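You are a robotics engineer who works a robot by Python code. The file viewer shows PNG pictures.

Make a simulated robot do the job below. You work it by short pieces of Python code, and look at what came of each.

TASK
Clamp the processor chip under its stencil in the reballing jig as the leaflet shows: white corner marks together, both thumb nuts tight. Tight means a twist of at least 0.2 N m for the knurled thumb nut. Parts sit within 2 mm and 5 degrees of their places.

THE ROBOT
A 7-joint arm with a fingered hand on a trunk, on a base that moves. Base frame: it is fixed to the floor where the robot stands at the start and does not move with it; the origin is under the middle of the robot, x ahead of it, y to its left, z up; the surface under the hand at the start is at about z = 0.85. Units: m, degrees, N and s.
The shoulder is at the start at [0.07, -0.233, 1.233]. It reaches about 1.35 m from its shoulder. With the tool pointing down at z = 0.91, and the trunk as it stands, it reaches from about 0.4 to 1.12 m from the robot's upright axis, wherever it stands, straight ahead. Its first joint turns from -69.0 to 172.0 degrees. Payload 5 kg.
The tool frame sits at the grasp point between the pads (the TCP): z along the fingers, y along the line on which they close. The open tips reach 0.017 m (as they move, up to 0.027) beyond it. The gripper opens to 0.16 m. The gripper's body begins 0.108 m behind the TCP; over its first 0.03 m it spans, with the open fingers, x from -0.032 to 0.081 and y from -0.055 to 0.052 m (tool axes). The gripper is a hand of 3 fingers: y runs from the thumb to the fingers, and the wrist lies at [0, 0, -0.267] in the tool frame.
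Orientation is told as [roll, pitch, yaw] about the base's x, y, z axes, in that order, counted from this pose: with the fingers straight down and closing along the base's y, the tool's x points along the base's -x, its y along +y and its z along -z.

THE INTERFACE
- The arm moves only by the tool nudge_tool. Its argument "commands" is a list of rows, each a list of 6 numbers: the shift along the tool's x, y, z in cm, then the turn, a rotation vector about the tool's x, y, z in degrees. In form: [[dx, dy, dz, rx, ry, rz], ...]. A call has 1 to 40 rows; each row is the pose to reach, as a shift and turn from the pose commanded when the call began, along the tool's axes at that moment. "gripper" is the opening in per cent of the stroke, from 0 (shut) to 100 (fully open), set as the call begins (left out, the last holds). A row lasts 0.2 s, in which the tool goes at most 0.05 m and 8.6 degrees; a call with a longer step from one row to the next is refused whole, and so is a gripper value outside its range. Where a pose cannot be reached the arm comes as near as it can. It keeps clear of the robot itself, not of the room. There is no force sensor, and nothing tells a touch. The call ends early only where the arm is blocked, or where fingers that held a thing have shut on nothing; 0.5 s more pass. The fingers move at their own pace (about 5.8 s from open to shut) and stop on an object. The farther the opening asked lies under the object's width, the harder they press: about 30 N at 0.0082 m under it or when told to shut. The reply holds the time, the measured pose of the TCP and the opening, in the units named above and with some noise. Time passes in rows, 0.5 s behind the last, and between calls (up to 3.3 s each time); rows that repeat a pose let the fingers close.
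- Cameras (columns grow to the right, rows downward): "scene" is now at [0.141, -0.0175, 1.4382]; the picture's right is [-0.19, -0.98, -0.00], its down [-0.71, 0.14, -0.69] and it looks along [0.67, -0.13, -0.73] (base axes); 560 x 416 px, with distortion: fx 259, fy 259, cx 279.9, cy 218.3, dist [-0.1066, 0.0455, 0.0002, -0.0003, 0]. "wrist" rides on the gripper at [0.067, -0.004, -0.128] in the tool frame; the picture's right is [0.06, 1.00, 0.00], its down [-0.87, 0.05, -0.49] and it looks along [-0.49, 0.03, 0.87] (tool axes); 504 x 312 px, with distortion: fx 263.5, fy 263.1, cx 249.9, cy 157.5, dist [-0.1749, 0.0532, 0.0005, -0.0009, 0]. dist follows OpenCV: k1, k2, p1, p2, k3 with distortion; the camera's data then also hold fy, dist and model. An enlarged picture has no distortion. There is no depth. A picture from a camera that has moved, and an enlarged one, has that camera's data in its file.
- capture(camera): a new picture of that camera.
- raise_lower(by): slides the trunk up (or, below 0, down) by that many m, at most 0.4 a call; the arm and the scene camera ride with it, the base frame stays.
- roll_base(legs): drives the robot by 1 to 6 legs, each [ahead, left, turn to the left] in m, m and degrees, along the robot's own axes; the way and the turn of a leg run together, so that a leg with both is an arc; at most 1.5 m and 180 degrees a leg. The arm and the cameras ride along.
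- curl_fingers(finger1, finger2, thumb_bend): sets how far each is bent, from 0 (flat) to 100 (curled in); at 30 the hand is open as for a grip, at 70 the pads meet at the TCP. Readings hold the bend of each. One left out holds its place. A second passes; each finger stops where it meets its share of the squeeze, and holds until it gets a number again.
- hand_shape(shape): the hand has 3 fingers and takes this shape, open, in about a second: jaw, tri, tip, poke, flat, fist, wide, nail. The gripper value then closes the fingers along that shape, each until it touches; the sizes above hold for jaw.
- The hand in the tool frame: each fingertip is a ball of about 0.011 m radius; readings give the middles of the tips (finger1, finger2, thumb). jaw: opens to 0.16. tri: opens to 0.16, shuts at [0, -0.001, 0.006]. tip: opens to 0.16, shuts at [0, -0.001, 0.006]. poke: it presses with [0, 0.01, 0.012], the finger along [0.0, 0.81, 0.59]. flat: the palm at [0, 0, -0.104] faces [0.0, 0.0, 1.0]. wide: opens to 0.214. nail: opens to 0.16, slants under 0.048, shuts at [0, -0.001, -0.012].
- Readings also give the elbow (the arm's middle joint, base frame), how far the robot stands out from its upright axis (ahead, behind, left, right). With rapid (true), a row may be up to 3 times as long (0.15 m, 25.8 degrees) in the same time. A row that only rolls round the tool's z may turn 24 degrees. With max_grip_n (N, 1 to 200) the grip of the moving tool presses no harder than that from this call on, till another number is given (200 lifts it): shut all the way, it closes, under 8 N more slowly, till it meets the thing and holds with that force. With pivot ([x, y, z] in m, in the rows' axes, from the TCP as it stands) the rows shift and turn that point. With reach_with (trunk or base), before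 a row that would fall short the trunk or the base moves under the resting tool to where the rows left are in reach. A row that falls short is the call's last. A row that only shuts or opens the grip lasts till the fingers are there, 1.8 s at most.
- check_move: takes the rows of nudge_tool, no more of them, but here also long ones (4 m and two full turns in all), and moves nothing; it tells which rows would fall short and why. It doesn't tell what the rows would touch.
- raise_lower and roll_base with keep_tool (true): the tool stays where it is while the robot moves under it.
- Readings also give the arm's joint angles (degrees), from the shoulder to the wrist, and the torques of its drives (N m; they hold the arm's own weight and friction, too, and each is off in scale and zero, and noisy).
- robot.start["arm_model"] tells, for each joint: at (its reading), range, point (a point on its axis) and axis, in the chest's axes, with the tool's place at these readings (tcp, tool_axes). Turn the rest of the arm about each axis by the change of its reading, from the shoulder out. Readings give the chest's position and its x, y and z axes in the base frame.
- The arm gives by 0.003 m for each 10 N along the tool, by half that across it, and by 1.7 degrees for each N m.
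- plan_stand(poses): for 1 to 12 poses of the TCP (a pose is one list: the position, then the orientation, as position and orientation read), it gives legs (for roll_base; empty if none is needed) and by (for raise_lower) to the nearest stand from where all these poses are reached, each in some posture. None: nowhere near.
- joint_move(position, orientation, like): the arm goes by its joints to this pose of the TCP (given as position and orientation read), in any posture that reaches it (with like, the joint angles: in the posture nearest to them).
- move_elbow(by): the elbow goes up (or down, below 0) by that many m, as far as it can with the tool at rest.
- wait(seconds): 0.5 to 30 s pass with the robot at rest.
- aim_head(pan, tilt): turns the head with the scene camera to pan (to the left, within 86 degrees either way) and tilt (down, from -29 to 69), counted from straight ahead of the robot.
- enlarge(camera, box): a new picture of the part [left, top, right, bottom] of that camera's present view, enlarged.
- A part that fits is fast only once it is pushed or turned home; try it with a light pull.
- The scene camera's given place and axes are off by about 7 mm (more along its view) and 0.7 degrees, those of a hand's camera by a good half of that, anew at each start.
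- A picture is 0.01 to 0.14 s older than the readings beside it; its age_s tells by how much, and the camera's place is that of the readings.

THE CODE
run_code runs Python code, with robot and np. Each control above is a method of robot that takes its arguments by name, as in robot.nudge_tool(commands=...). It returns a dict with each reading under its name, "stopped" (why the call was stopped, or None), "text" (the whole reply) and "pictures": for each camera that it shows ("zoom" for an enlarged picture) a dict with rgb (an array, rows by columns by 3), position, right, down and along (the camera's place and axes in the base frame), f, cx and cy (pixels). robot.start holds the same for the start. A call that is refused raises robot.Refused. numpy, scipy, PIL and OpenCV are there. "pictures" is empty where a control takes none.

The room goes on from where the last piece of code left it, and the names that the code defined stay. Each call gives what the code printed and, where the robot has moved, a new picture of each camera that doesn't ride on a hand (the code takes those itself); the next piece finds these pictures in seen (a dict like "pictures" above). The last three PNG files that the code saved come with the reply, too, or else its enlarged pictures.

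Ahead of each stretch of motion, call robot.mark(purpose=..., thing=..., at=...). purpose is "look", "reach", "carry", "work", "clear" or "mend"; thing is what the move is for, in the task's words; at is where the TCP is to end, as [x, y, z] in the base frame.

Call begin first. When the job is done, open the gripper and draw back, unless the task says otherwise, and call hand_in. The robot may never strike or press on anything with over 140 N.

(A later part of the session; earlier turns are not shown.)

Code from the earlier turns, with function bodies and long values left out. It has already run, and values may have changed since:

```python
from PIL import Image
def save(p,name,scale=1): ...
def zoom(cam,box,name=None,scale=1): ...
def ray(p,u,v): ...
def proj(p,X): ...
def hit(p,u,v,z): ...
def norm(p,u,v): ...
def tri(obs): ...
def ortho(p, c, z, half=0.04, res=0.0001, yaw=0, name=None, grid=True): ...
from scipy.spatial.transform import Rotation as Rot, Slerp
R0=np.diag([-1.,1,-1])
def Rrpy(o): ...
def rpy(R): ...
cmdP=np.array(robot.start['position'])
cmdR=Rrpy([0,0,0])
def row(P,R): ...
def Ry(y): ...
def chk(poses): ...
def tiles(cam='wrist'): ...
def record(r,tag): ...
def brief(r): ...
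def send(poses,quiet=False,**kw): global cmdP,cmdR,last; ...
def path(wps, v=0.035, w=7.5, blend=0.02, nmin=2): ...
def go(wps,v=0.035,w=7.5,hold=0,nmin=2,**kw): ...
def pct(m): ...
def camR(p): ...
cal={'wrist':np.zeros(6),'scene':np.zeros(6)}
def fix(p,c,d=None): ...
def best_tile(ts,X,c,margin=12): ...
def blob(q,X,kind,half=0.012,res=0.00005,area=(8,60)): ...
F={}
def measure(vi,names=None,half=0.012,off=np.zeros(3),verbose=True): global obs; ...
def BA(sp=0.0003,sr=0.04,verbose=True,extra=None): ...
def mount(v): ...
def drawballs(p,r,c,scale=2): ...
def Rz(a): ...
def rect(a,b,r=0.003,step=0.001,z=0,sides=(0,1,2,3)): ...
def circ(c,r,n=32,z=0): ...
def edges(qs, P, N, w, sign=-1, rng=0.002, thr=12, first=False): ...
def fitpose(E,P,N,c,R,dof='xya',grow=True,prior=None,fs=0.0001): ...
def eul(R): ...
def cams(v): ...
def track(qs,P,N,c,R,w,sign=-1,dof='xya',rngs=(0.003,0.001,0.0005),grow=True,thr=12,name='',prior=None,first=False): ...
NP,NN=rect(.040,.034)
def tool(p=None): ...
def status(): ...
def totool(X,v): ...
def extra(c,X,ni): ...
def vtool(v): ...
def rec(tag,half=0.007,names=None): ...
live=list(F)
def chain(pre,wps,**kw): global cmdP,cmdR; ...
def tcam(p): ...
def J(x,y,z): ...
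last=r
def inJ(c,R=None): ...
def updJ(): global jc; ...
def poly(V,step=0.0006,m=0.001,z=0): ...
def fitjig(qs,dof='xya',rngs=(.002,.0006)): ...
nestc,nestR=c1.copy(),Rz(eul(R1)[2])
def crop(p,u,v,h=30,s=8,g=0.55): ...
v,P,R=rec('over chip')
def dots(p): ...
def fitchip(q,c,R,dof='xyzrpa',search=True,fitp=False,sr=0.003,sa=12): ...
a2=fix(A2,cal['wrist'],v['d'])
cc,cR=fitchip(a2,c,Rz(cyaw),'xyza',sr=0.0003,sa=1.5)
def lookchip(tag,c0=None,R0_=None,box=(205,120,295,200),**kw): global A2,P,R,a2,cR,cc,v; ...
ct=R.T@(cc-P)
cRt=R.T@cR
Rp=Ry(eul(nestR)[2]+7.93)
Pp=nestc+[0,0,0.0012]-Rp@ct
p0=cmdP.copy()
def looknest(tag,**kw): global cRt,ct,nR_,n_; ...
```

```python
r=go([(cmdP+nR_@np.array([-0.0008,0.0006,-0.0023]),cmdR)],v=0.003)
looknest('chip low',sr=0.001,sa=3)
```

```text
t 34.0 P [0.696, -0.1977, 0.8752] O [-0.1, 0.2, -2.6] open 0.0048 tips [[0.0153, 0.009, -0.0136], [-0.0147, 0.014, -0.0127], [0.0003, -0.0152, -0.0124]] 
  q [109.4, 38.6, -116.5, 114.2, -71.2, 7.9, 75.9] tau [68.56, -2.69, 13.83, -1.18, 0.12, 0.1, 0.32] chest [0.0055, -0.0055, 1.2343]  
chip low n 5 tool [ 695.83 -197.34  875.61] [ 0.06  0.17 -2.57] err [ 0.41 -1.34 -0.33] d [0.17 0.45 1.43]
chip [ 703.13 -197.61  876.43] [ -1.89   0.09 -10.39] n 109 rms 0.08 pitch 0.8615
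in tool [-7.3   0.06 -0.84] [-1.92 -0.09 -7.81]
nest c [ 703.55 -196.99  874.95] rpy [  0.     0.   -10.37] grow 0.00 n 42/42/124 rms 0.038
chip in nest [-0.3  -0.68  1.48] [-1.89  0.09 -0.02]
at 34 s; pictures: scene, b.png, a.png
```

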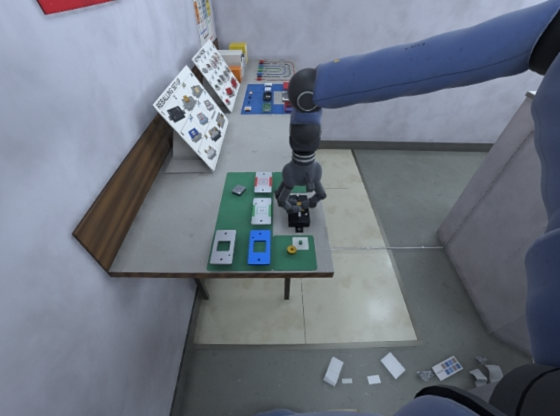

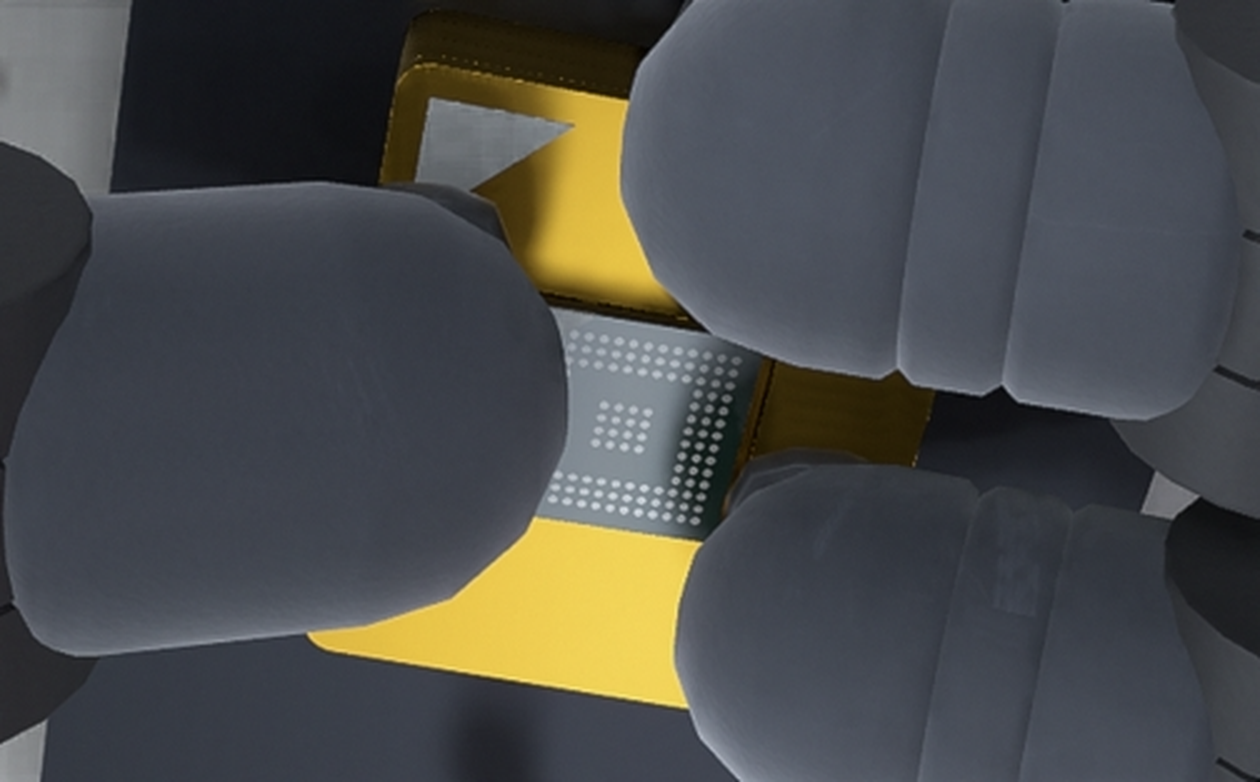

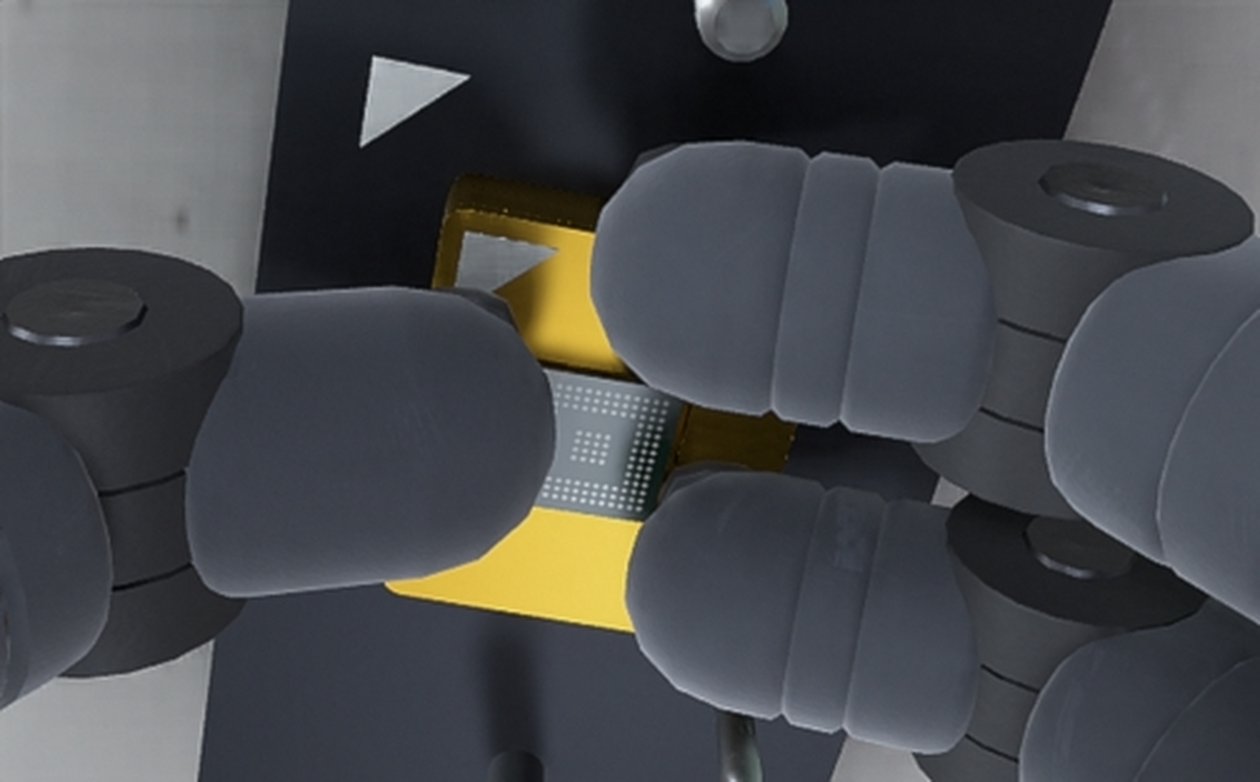

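```python
r=send([(cmdP+nR_@np.array([0.0003,0.0007,-0.0001]),cmdR)])
looknest('chip low2',sr=0.001,sa=3)
```

```text
t 34.7 P [0.6962, -0.1953, 0.8748] O [-0.1, 0.1, -2.6] open 0.0044 tips [[0.0153, 0.009, -0.0136], [-0.0147, 0.014, -0.0127], [0.0003, -0.0152, -0.0124]] 
  q [109.3, 38.4, -116.4, 114.0, -71.3, 7.9, 76.0] tau [68.21, -3.9, 14.16, -2.08, 0.09, -0.09, 0.35] chest [0.0056, -0.0053, 1.2343]  
chip low2 n 5 tool [ 697.06 -195.35  875.53] [-0.01  0.16 -2.59] err [ 1.22  0.02 -0.31] d [ 0.4  -0.09  0.08]
chip [ 704.47 -196.35  875.99] [  2.86  -0.2  -10.43] n 109 rms 0.08 pitch 0.8615
in tool [-7.44 -0.67 -0.47] [ 2.89 -0.35 -7.84]
nest c [ 703.53 -196.93  875.  ] rpy [  0.     0.   -10.41] grow 0.00 n 47/47/124 rms 0.029
chip in nest [0.81 0.73 0.98] [ 2.86 -0.2  -0.02]
at 35 s; pictures: scene, b.png, a.png
```

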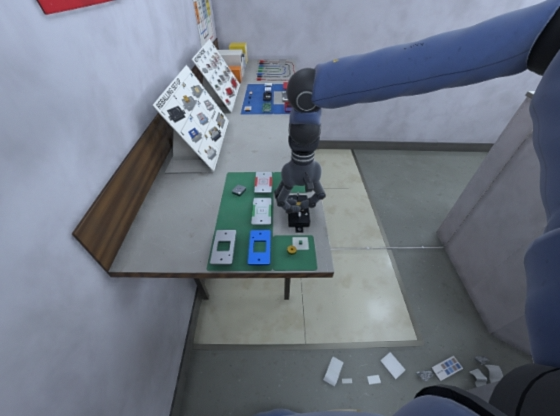

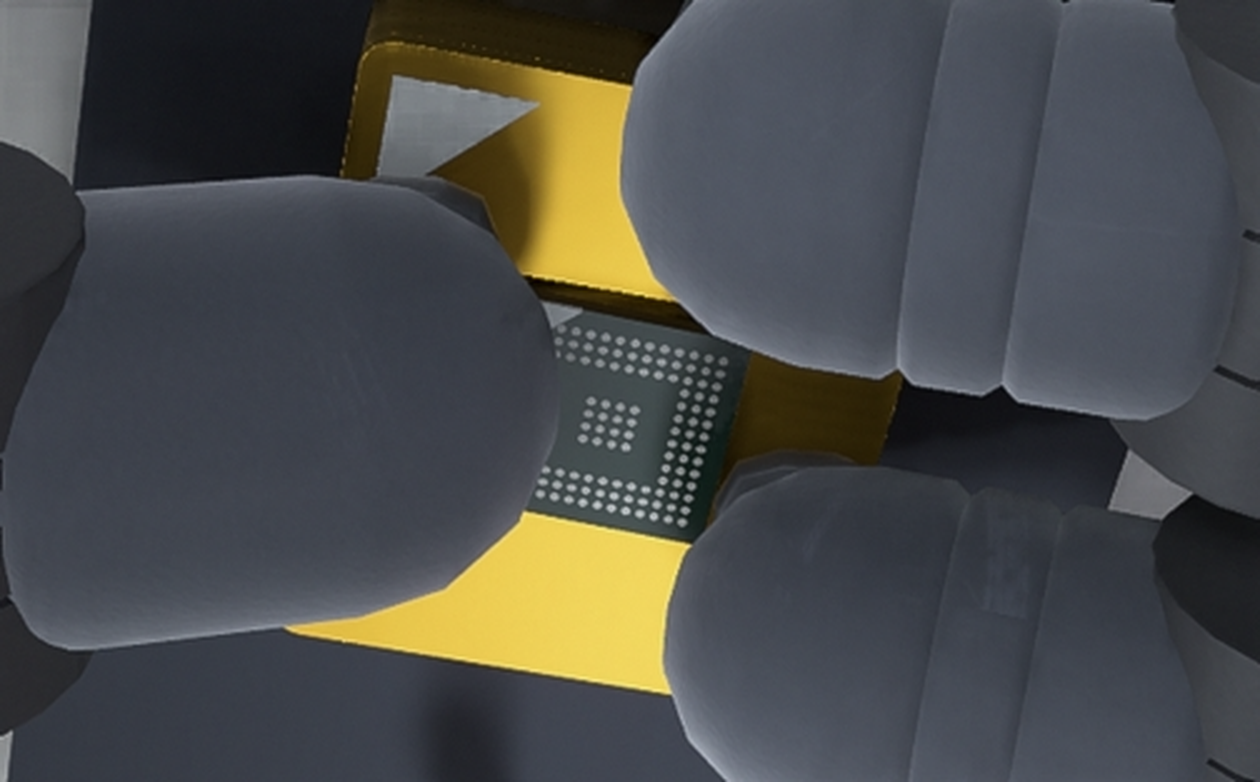

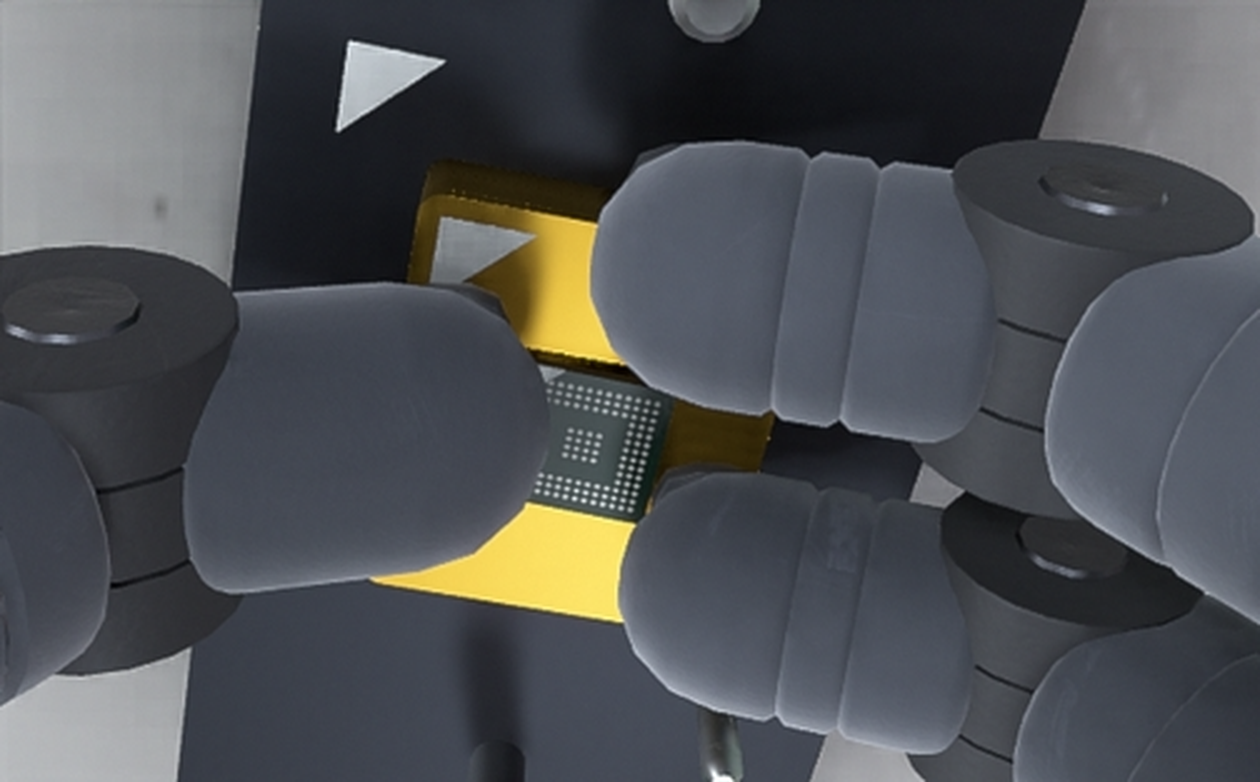

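```python
im0=ortho(a2,n_,n_[2],half=.012,res=.00003,yaw=eul(nR_)[2])
d=nR_@np.array([-0.0005,-0.0005,0])
r=send([(cmdP+d*s,cmdR) for s in (0.5,1)])
looknest('chip low3',sr=0.001,sa=3)
im1=ortho(a2,n_,n_[2],half=.012,res=.00003,yaw=eul(nR_)[2])
Image.fromarray((255*(np.hstack([im0,im1])/255.)**0.5).astype(np.uint8)).save('a.png')
```

```text
t 35.5 P [0.6965, -0.1952, 0.876] O [-0.1, 0.1, -2.6] open 0.0044 tips [[0.0153, 0.009, -0.0136], [-0.0147, 0.014, -0.0127], [0.0003, -0.0152, -0.0124]] 
  q [109.3, 38.5, -116.3, 114.1, -71.3, 7.9, 76.1] tau [68.7, -3.12, 13.04, -0.7, 0.21, 0.27, 0.14] chest [0.0053, -0.0054, 1.2343]  
chip low3 n 5 tool [ 696.05 -195.04  876.33] [ 0.07  0.11 -2.56] err [0.79 0.73 0.48] d [ 0.05 -0.29  0.31]
chip [ 703.44 -196.2   876.76] [  3.99  -0.23 -10.4 ] n 109 rms 0.09 pitch 0.8615
in tool [-7.44 -0.83 -0.45] [ 3.93 -0.35 -7.84]
nest c [ 703.57 -196.95  874.93] rpy [  0.     0.   -10.47] grow 0.00 n 47/47/124 rms 0.039
chip in nest [-0.27  0.72  1.83] [ 3.99 -0.23  0.08]
at 35 s; pictures: scene, b.png, a.png
```

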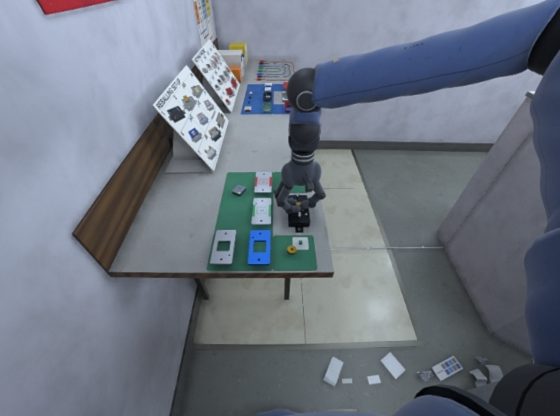

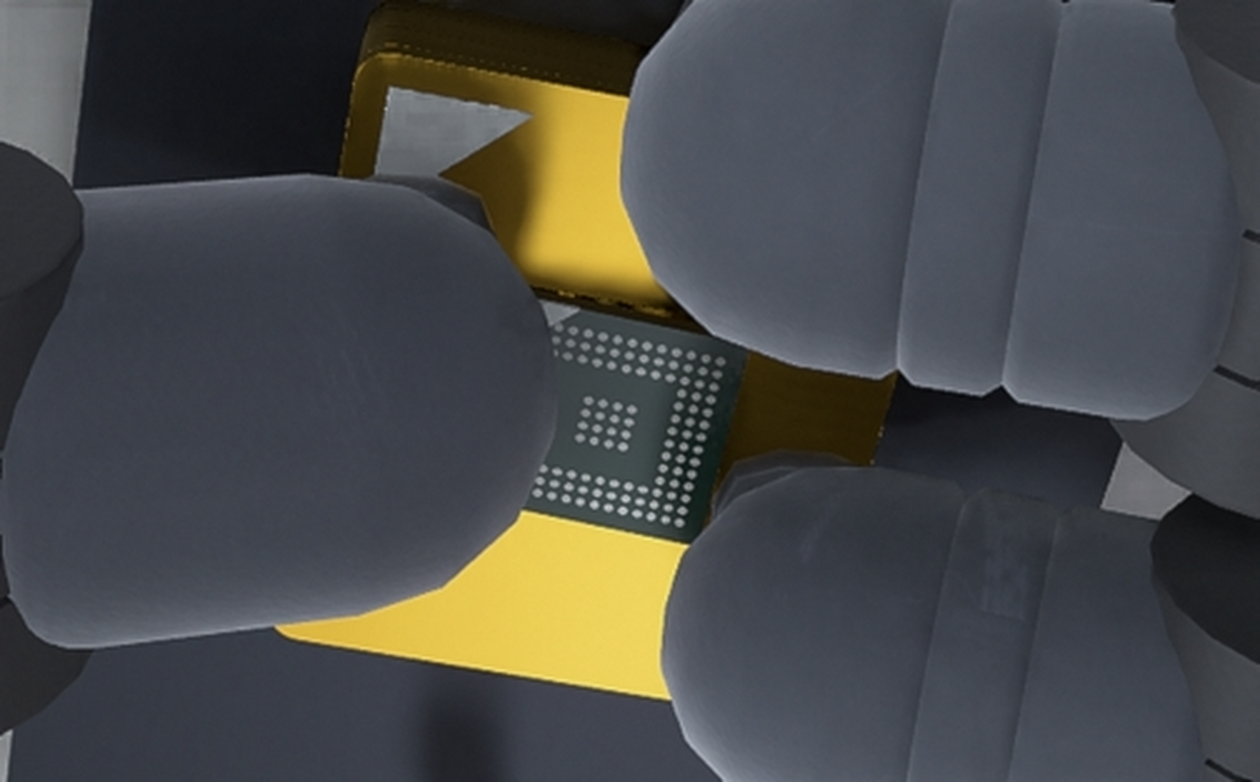

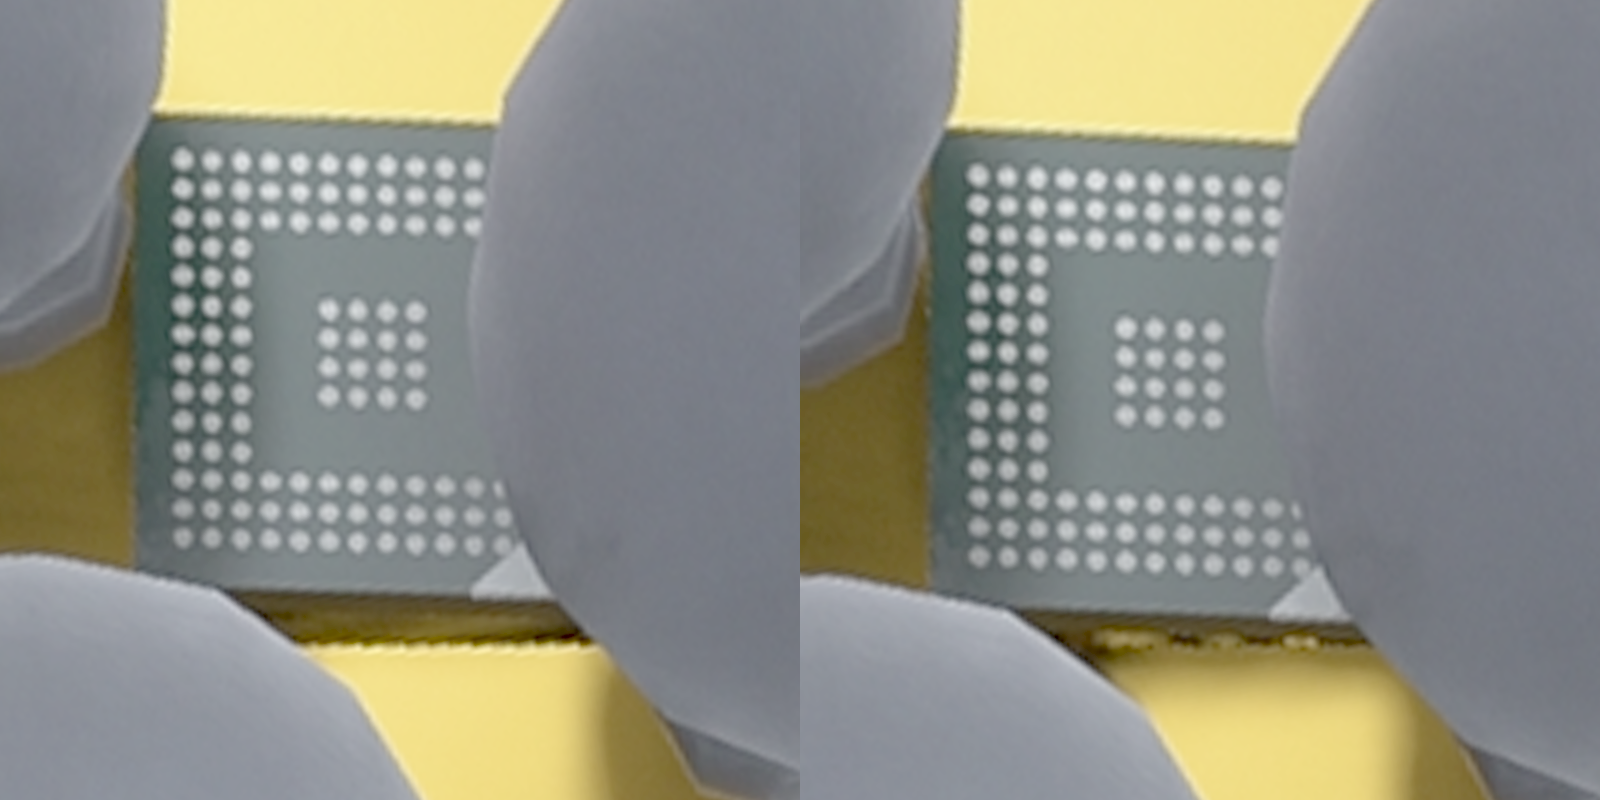

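```python
AM=robot.start['arm_model']
def FK(q,r=None):
    r=r or last;Rm=np.eye(3);t=np.zeros(3);ax=[];pt=[]
    for a,p,q0,qi in zip(AM['axis'],AM['point'],AM['at'],q):
        a=np.array(a)/np.linalg.norm(a);p=np.array(p);ax.append(Rm@a);pt.append(Rm@p+t)
        Q=Rot.from_rotvec(a*np.radians(qi-q0)).as_matrix();t=Rm@(p-Q@p)+t;Rm=Rm@Q
    C=np.array(r['chest axes']).T;c=np.array(r['chest position'])
    return c+C@(Rm@np.array(AM['tcp'])+t),C@Rm@np.array(AM['tool_axes']).T,np.array(ax)@C.T,np.array(pt)@C.T+c
Pf,Rf,ax,pt=FK(last['joint angles']);Jv=np.cross(ax,Pf-pt);print(Pf,rpy(Rf));print((Jv@nR_*np.radians(0.088)*1000).round(2));print(ax.round(2))
def wristpose(d):
    Pf,Rf,ax,pt=FK(last['joint angles']);Jv=np.cross(ax,Pf-pt)
    A=np.vstack([Jv[4:].T[:2],ax[4:].T[2:]]);dq=np.linalg.solve(A,[d[0],d[1],0])
    return cmdP+Jv[4:].T@dq,Rot.from_rotvec(ax[4:].T@dq).as_matrix()@cmdR
r=send([wristpose(nR_@np.array([0.00027,-0.00065,0]))])
looknest('chip low4',sr=0.001,sa=3)
```

```text
[ 0.6916 -0.1951  0.881 ] [ 0.0178 -0.1684 -2.6466]
[[ 0.53  0.1   0.96]
 [ 0.19 -0.7   0.02]
 [ 0.2   0.69  0.64]
 [-0.82  0.09 -0.12]
 [ 0.06  0.55  0.  ]
 [-0.41  0.04 -0.  ]
 [-0.    0.   -0.  ]]
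[[ 0.   -1.   -0.  ]
 [ 0.33  0.   -0.94]
 [ 0.74 -0.62  0.26]
 [-0.04  0.34  0.94]
 [ 0.95 -0.28  0.14]
 [ 0.28  0.96  0.  ]
 [ 0.    0.   -1.  ]]
t 35.9 P [0.6961, -0.1952, 0.8769] O [0.0, 0.1, -2.6] open 0.0044 tips [[0.0153, 0.009, -0.0136], [-0.0147, 0.014, -0.0127], [0.0003, -0.0152, -0.0124]] 
  q [109.3, 38.5, -116.4, 114.1, -71.3, 7.9, 76.0] tau [67.32, -1.55, 13.51, -2.28, 0.28, 0.11, 0.01] chest [0.0054, -0.0054, 1.2343]  
chip low4 n 5 tool [ 696.14 -195.85  875.91] [ 0.03  0.12 -2.59] err [0.74 0.61 0.07] d [-0.21  1.52  1.12]
chip [ 703.47 -196.8   876.45] [  2.51  -0.22 -10.43] n 109 rms 0.08 pitch 0.8615
in tool [-7.37 -0.62 -0.55] [ 2.5  -0.35 -7.85]
nest c [ 703.48 -197.04  874.99] rpy [  0.     0.   -10.48] grow 0.00 n 47/47/124 rms 0.041
chip in nest [-0.05  0.24  1.45] [ 2.51 -0.22  0.05]
at 36 s; pictures: scene, b.png, a.png
```

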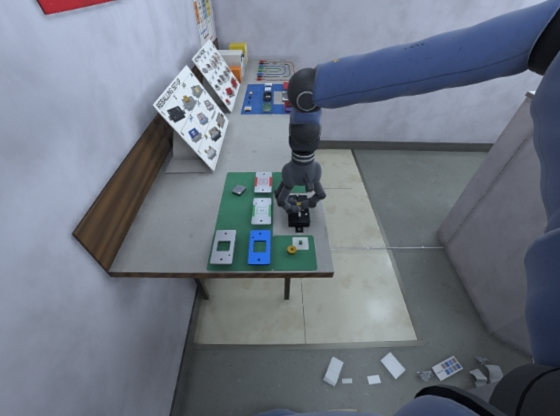

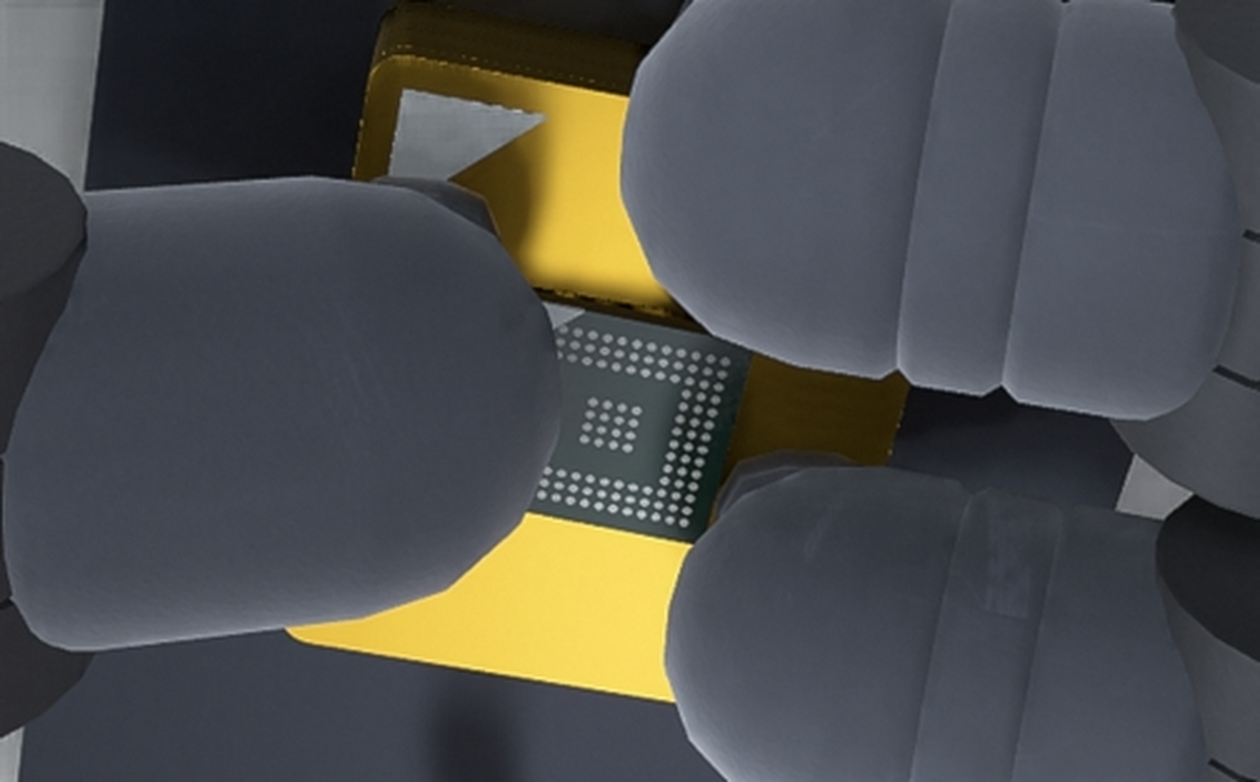

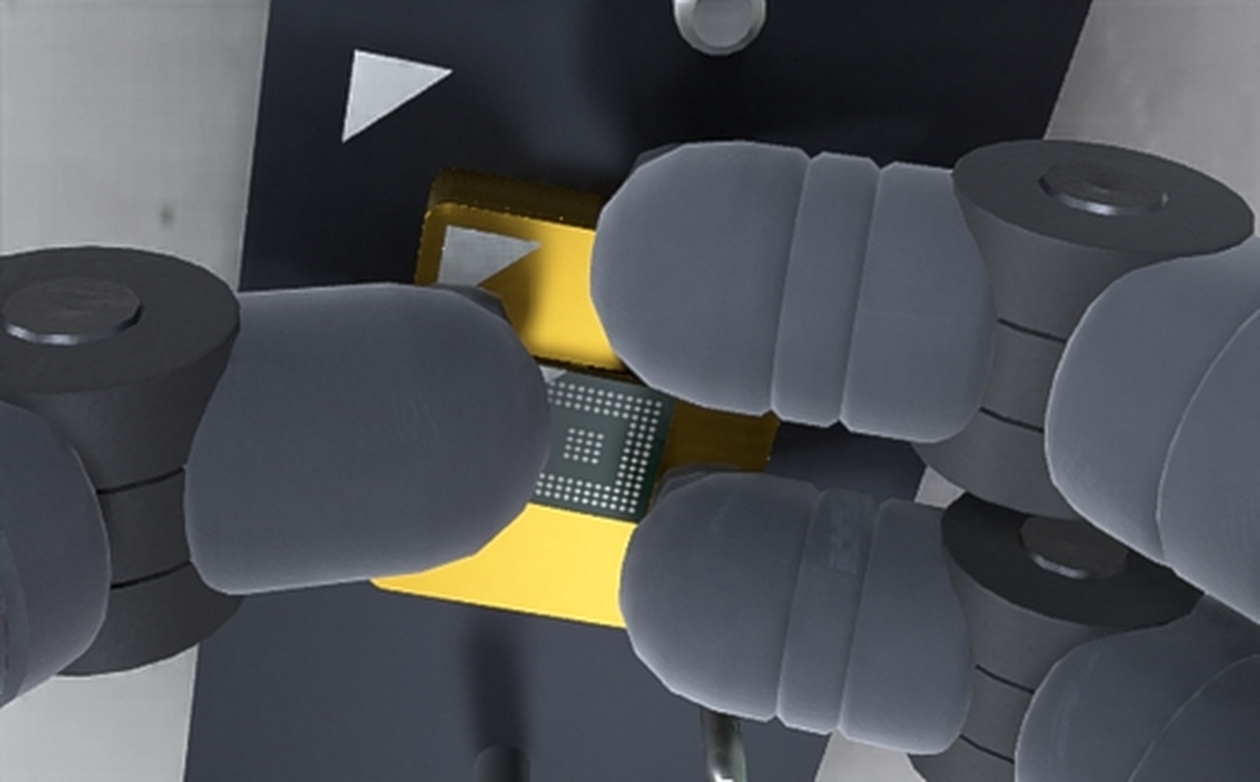

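```python
robot.mark(purpose='clear',thing='processor chip',at=[float(x) for x in cmdP])
r=send([(cmdP,cmdR)],gripper=pct(0.013))
looknest('chip released',sr=0.003,sa=12)
```

```text
t 36.9 P [0.6961, -0.1952, 0.8769] O [-0.1, 0.1, -2.6] open 0.0117 tips [[0.016, 0.016, -0.0122], [-0.0155, 0.0167, -0.0127], [0.0007, -0.0184, -0.0132]] 
  q [109.3, 38.5, -116.4, 114.1, -71.3, 7.9, 76.0] tau [67.61, -3.37, 12.37, -2.36, 0.07, 0.21, 0.37] chest [0.0054, -0.0055, 1.2343]  
chip released n 6 tool [ 696.15 -195.89  875.94] [ 0.02  0.11 -2.59] err [0.75 0.56 0.09] d [-0.21  1.38  0.94]
chip [ 703.83 -197.14  874.15] [ -0.02  -0.2  -10.07] n 147 rms 0.11 pitch 0.8615
in tool [-7.74 -0.9   1.77] [-0.03 -0.32 -7.49]
nest c [ 703.44 -197.09  875.  ] rpy [  0.     0.   -10.35] grow 0.00 n 57/57/124 rms 0.029
chip in nest [ 0.4   0.03 -0.85] [-0.02 -0.2   0.27]
at 37 s; pictures: scene, b.png, a.png
```

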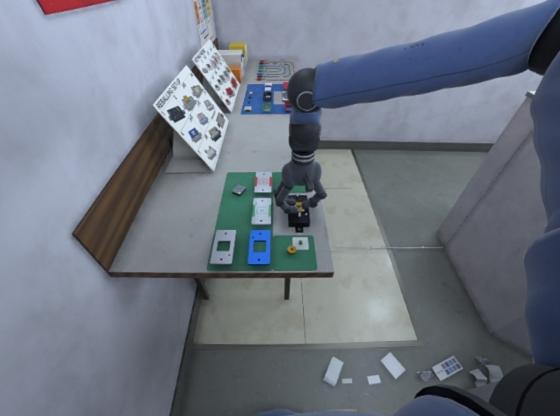

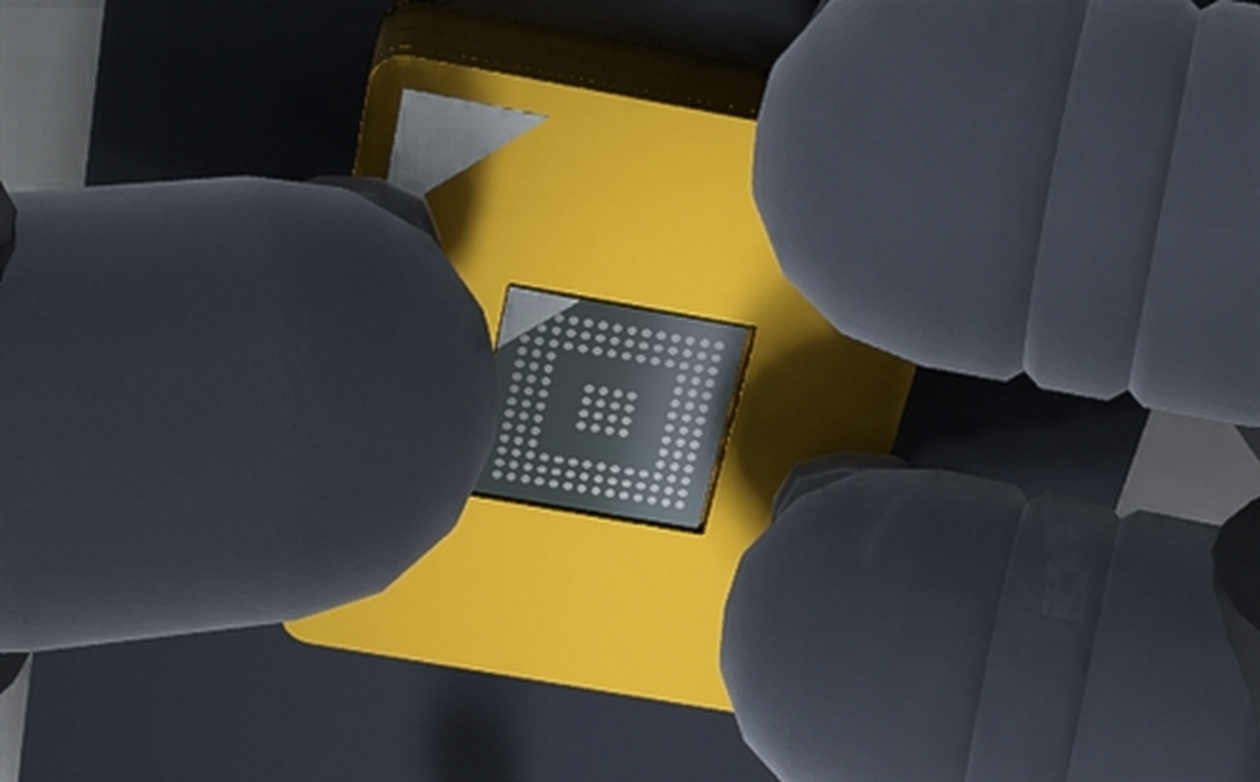

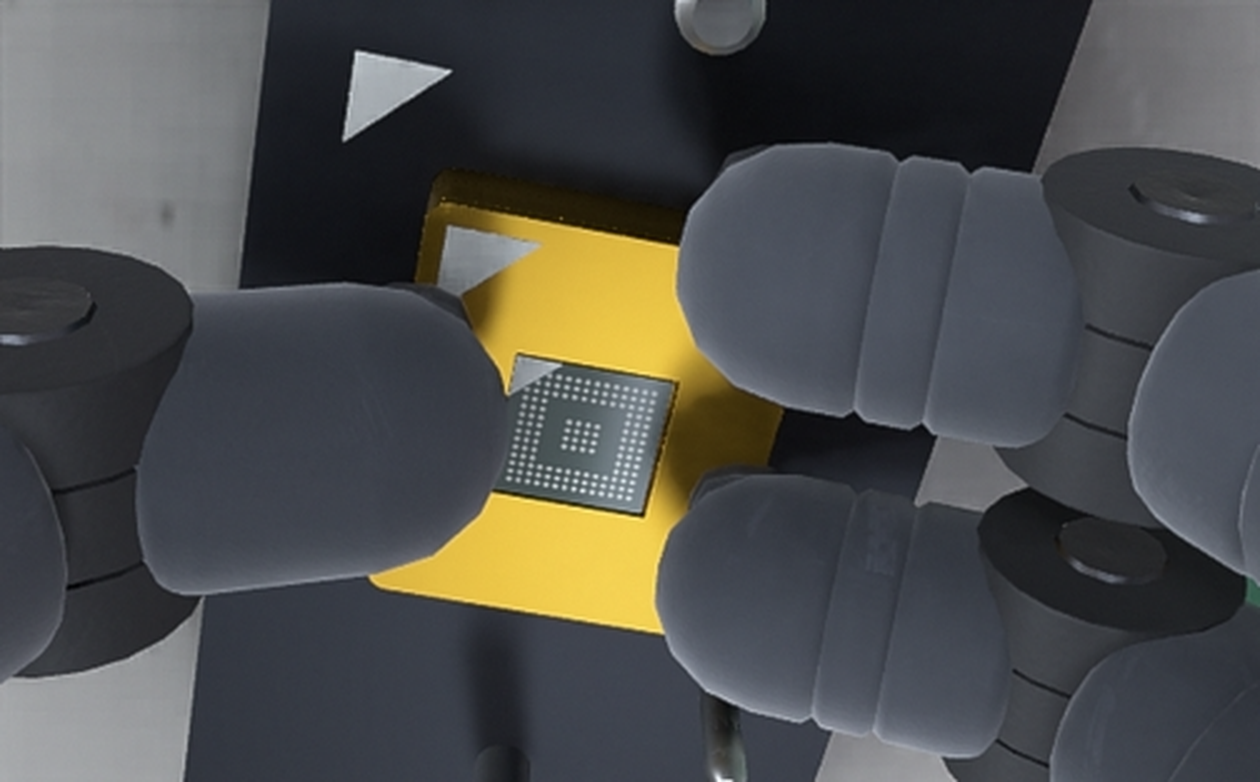

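```python
robot.mark(purpose='clear',thing='processor chip',at=[float(x) for x in cmdP+[0,0,0.045]])
r=go([(cmdP+[0,0,0.045],cmdR)],v=0.025,quiet=True)
def plate(n):
    c=(F[n+'1']+F[n+'2'])/2;d=F[n+'1']-F[n+'2'];return c,Rz(np.degrees(np.arctan2(d[1],d[0])))
bc,bR=plate('blue');by=eul(bR)[2];print(bc,by)
robot.mark(purpose='reach',thing='blue frame',at=[float(x) for x in bc+[0,0,0.005]])
r=robot.hand_shape(shape='jaw');last=r;brief(r)
r=go([(bc+[0.015,-0.02,0.056],Ry(by+1)),(bc+[0,0,0.022],Ry(by))],v=0.022,gripper=pct(0.072),max_grip_n=15)
v,P,R=rec('over blue');save(v['full'],'a.png',2)
A1=zoom('scene',[220,205,300,265],'b.png',2.5)
```

```text
[ 0.5818 -0.0574  0.8647] -10.451899871581043
t 39.1 P [0.6947, -0.1953, 0.9193] O [0.0, 0.1, -2.6] open 0.1501 tips [[0.0155, 0.0836, 0.0085], [-0.0152, 0.0842, 0.0076], [-0.0005, -0.0902, 0.005]] 
  q [115.5, 37.7, -119.3, 115.1, -70.0, 12.5, 77.0] tau [68.51, -3.96, 14.13, -4.13, 0.16, 0.09, -0.03] chest [0.0053, -0.0054, 1.2339]  
t 41.8 P [0.584, -0.056, 0.8875] O [-0.2, -0.2, -10.7] open 0.0713 tips [[0.0151, 0.0457, 0.0055], [-0.0152, 0.0463, 0.0072], [-0.0001, -0.0486, 0.0046]] 
  q [110.6, 26.2, -113.3, 126.1, -68.6, 6.6, 108.2] tau [64.88, -1.02, 12.72, -0.09, 0.14, 0.29, 0.05] chest [0.0051, -0.0037, 1.2343]  
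over blue n 9 tool [583.94 -56.18 887.82] [ -0.19  -0.2  -10.71] err [2.16 1.17 1.11] d [-0.28  0.05 -0.4 ]
at 42 s; pictures: scene, a.png, b.png
```

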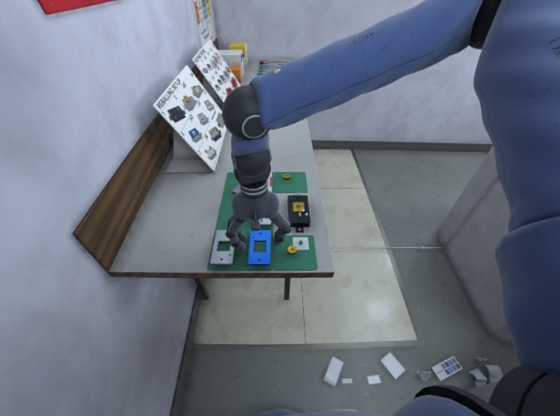

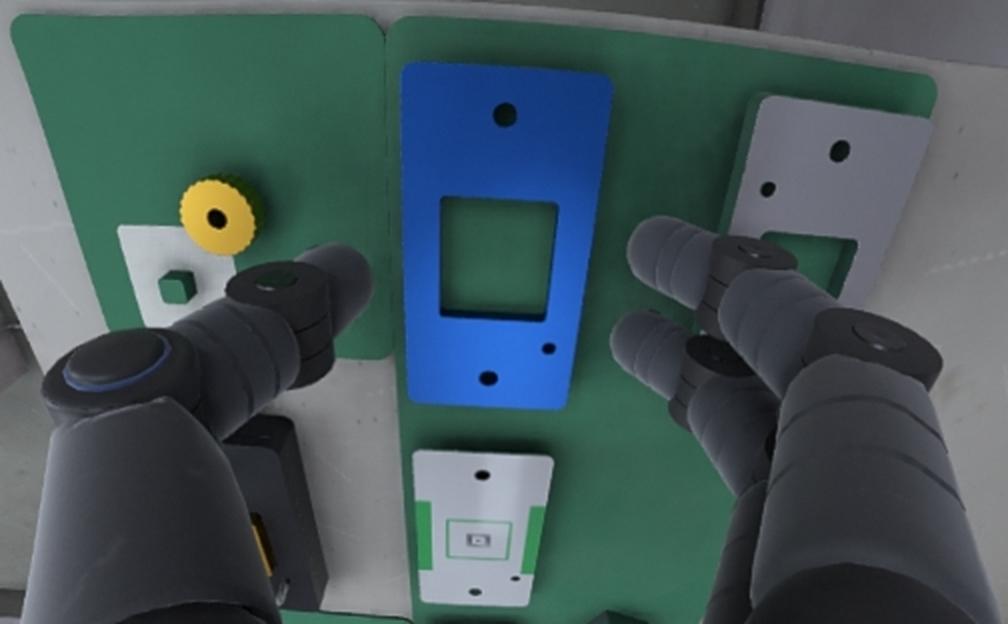

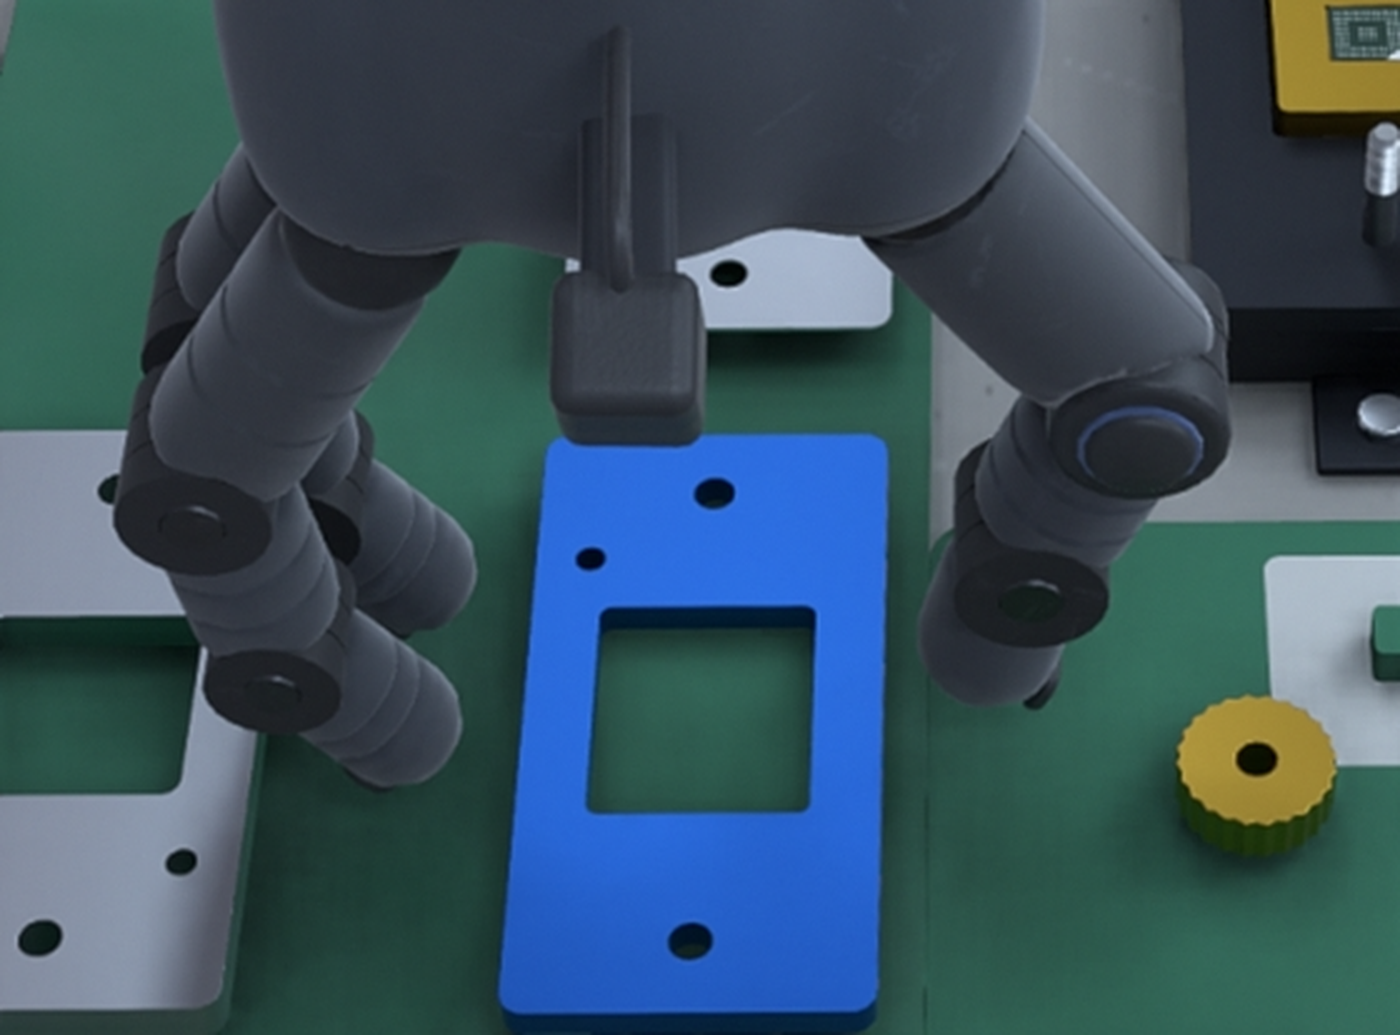

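```python
def scenecam(p):
    q=fix(p,cal['scene']);sh=[]
    for n in live:
        b=best_tile([p],F[n],cal['scene'])
        if b is None: continue
        o=blob(q,F[n],'tri' if n[0]=='T' else 'hole',0.007,area=(12,55))
        if o is not None and np.linalg.norm(o[1]-F[n])<0.003: sh.append(F[n]-o[1])
    if sh: q['position']=q['position']+np.median(sh,0);print('scene shift',np.median(sh,0)*1000,len(sh))
    return q
def onplane(q,u,w,P,R,axis,val):
    o=R.T@(q['position']-P);d=R.T@ray(q,u,w);return o+d*(val-o[axis])/d[axis]
q=scenecam(A1)
print('thumb nail',onplane(q,1035/2.5,709/2.5,P,R,0,0.005)*1000)
print('f1 nail',onplane(q,383/2.5,790/2.5,P,R,0,0.020)*1000)
print('f1 hub',onplane(q,272/2.5,690/2.5,P,R,0,0.0265)*1000,'th hub',onplane(q,1031/2.5,598/2.5,P,R,0,0.0125)*1000)
print(F['nut2'],F['nut1'])
qs=cams(v);bc,bR=plate('blue')
BP,BN=rect(.116,.060,r=.006,step=.002)
for s in ((0,2),(1,3)):
    track(qs,*rect(.116,.060,r=.006,step=.002,sides=s),bc,bR,[0,0,1],dof='x' if s[0]==0 else 'y',name='outer')
    track(qs,*rect(.042,.036,r=.003,step=.002,sides=s),bc,bR,[0,0,1],sign=1,dof='x' if s[0]==0 else 'y',name='win')
print(R.T@(bc-P),bR.T@(F['bluek']-bc))
N1=zoom('wrist',[70,75,154,135],'a.png',2)
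```

```text
scene shift [0.0078 0.0107 0.    ] 7
thumb nail [  5.     -55.3442  20.1198]
f1 nail [20.     47.9981 20.4236]
f1 hub [ 26.5     60.3256 -14.3439] th hub [ 12.5    -54.8518 -18.0184]
[ 0.5556 -0.143   0.8638] [ 0.879  -0.1962  0.8638]
outer c [581.79 -57.38 864.78] rpy [  0.     0.   -10.45] grow -0.00 n 48/48/48 rms 0.037
win c [581.82 -57.38 864.78] rpy [  0.     0.   -10.45] grow -0.20 n 30/30/30 rms 0.024
outer c [581.78 -56.86 864.78] rpy [  0.     0.   -10.45] grow -0.90 n 14/14/104 rms 0.018
win c [581.78 -57.33 864.78] rpy [  0.     0.   -10.45] grow -0.19 n 36/36/36 rms 0.015
[ 0.002  -0.0015  0.023 ] [0.031  0.02   0.0001]
at 42 s; pictures: a.png
```

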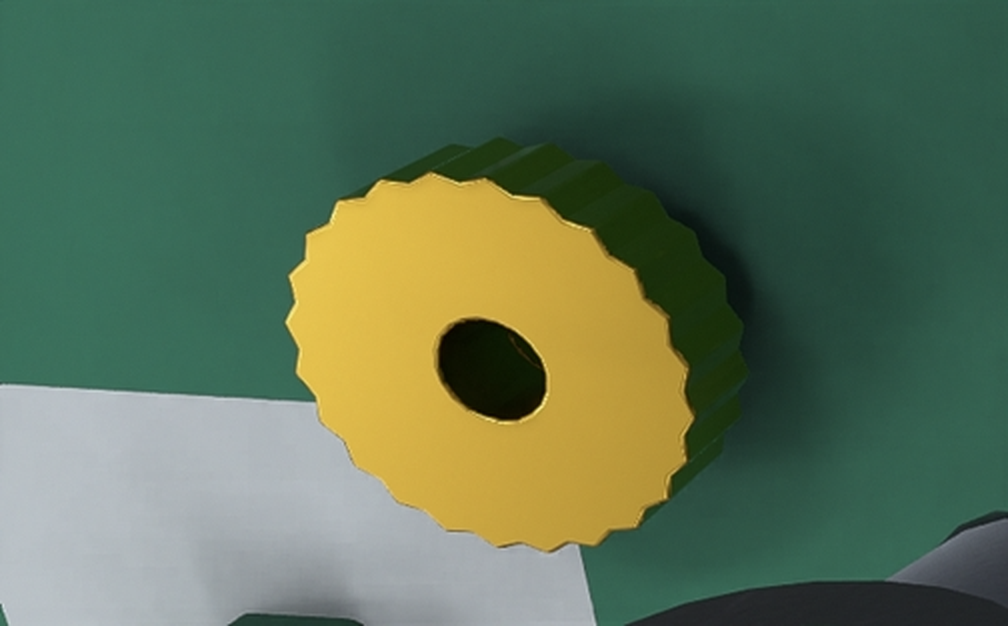

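```python
r=go([(cmdP+R@np.array([0.0012,-0.0005,0.0168]),Ry(by+0.2))],v=0.009)
r=send([(cmdP,cmdR)]*1,gripper=0,max_grip_n=15)
for n in('blue1','blue2','bluek'): live.remove(n)
def model(parts): return np.vstack([p for p,n in parts]),np.vstack([n for p,n in parts])
def neg(x): return x[0],-x[1]
HOLES=[neg(circ((.045,0),.0034,24)),neg(circ((-.045,0),.0034,24)),neg(circ((.031,.02),.0025,16))]
BP,BN=model([rect(.116,.058,r=.006,step=.003),neg(rect(.0416,.0356,r=.003,step=.003))]+HOLES)
def lookplate(tag,M,w,held=True,rngs=(.003,.001,.0005),dof='xyzrpa',thr=12):
    global v,P,R,qs,pc,pR,pt_,pRt
    v,P,R=rec(tag);qs=cams(v)
    if held: pc,pR=P+R@pt_,R@pRt
    pc,pR=track(qs,*M,pc,pR,w,dof='xya',name='plate0',rngs=rngs[:1],thr=thr,grow=False)
    pc,pR=track(qs,*M,pc,pR,w,dof=dof,name='plate',rngs=rngs[1:],thr=thr)
    pt_,pRt=R.T@(pc-P),R.T@pR;print('in tool',(pt_*1000).round(2),eul(R0@pRt).round(2));save(v['full'],'a.png',2)
pc,pR=bc,bR
lookplate('blue gripped',(BP,BN),[0,0,1],held=False)
robot.mark(purpose='carry',thing='blue frame',at=[float(x) for x in J(0,0,15)])
r=go([(cmdP+[0,0,0.012],cmdR)],v=0.008)
lookplate('blue lifted',(BP,BN),[0,0,1])
```

```text
t 42.8 P [0.5816, -0.0573, 0.8714] O [0.2, -0.1, -10.4] open 0.0715 tips [[0.0151, 0.0457, 0.0055], [-0.0154, 0.0467, 0.0064], [-0.0001, -0.0486, 0.0046]] 
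  q [109.6, 26.2, -114.4, 126.1, -67.4, 5.0, 107.6] tau [61.46, 0.62, 9.76, 0.19, -0.01, 0.51, -0.04] chest [0.0049, -0.0038, 1.234]  
t 44.8 P [0.5816, -0.0569, 0.8711] O [0.3, -0.1, -10.3] open 0.054 tips [[0.0151, 0.0378, 0.0067], [-0.0151, 0.0382, 0.0068], [-0.0004, -0.038, 0.0042]] 
  q [109.6, 26.3, -114.4, 126.1, -67.3, 4.8, 107.5] tau [63.0, 0.48, 9.51, -1.57, -0.63, 0.54, -0.05] chest [0.0049, -0.0036, 1.2338]  
blue gripped n 5 tool [582.09 -56.66 870.8 ] [  0.31  -0.12 -10.29] err [1.53 1.03 0.9 ] d [ 1.45 -0.9  -0.74]
plate0 c [581.96 -56.52 864.78] rpy [  0.     0.   -10.17] grow 0.00 n 189/200/202 rms 0.069
plate c [581.95 -56.53 864.89] rpy [ -0.01   0.08 -10.17] grow -0.02 n 191/193/202 rms 0.047
in tool [0.17 0.07 5.91] [-0.32  0.2   0.12]
t 45.9 P [0.5807, -0.0576, 0.8813] O [-0.1, -0.1, -10.4] open 0.0533 tips [[0.0149, 0.0376, 0.0061], [-0.0148, 0.0373, 0.0069], [-0.0004, -0.038, 0.0042]] 
  q [110.4, 26.3, -113.7, 126.3, -68.1, 6.1, 107.8] tau [65.48, -1.08, 11.41, -2.42, -0.14, 0.04, 0.04] chest [0.0051, -0.0039, 1.2338]  
blue lifted n 6 tool [581.54 -57.22 881.93] [ -0.04  -0.03 -10.35] err [0.99 0.46 0.03] d [-0.12 -0.44 -0.05]
plate0 c [581.24 -57.37 876.02] rpy [ -0.36   0.16 -10.35] grow 0.00 n 170/202/202 rms 0.099
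plate c [581.37 -57.39 875.86] rpy [ -0.52   0.43 -10.37] grow -0.02 n 190/192/202 rms 0.046
in tool [ 0.15 -0.19  6.07] [-0.48  0.46 -0.02]
at 46 s; pictures: scene, a.png
```

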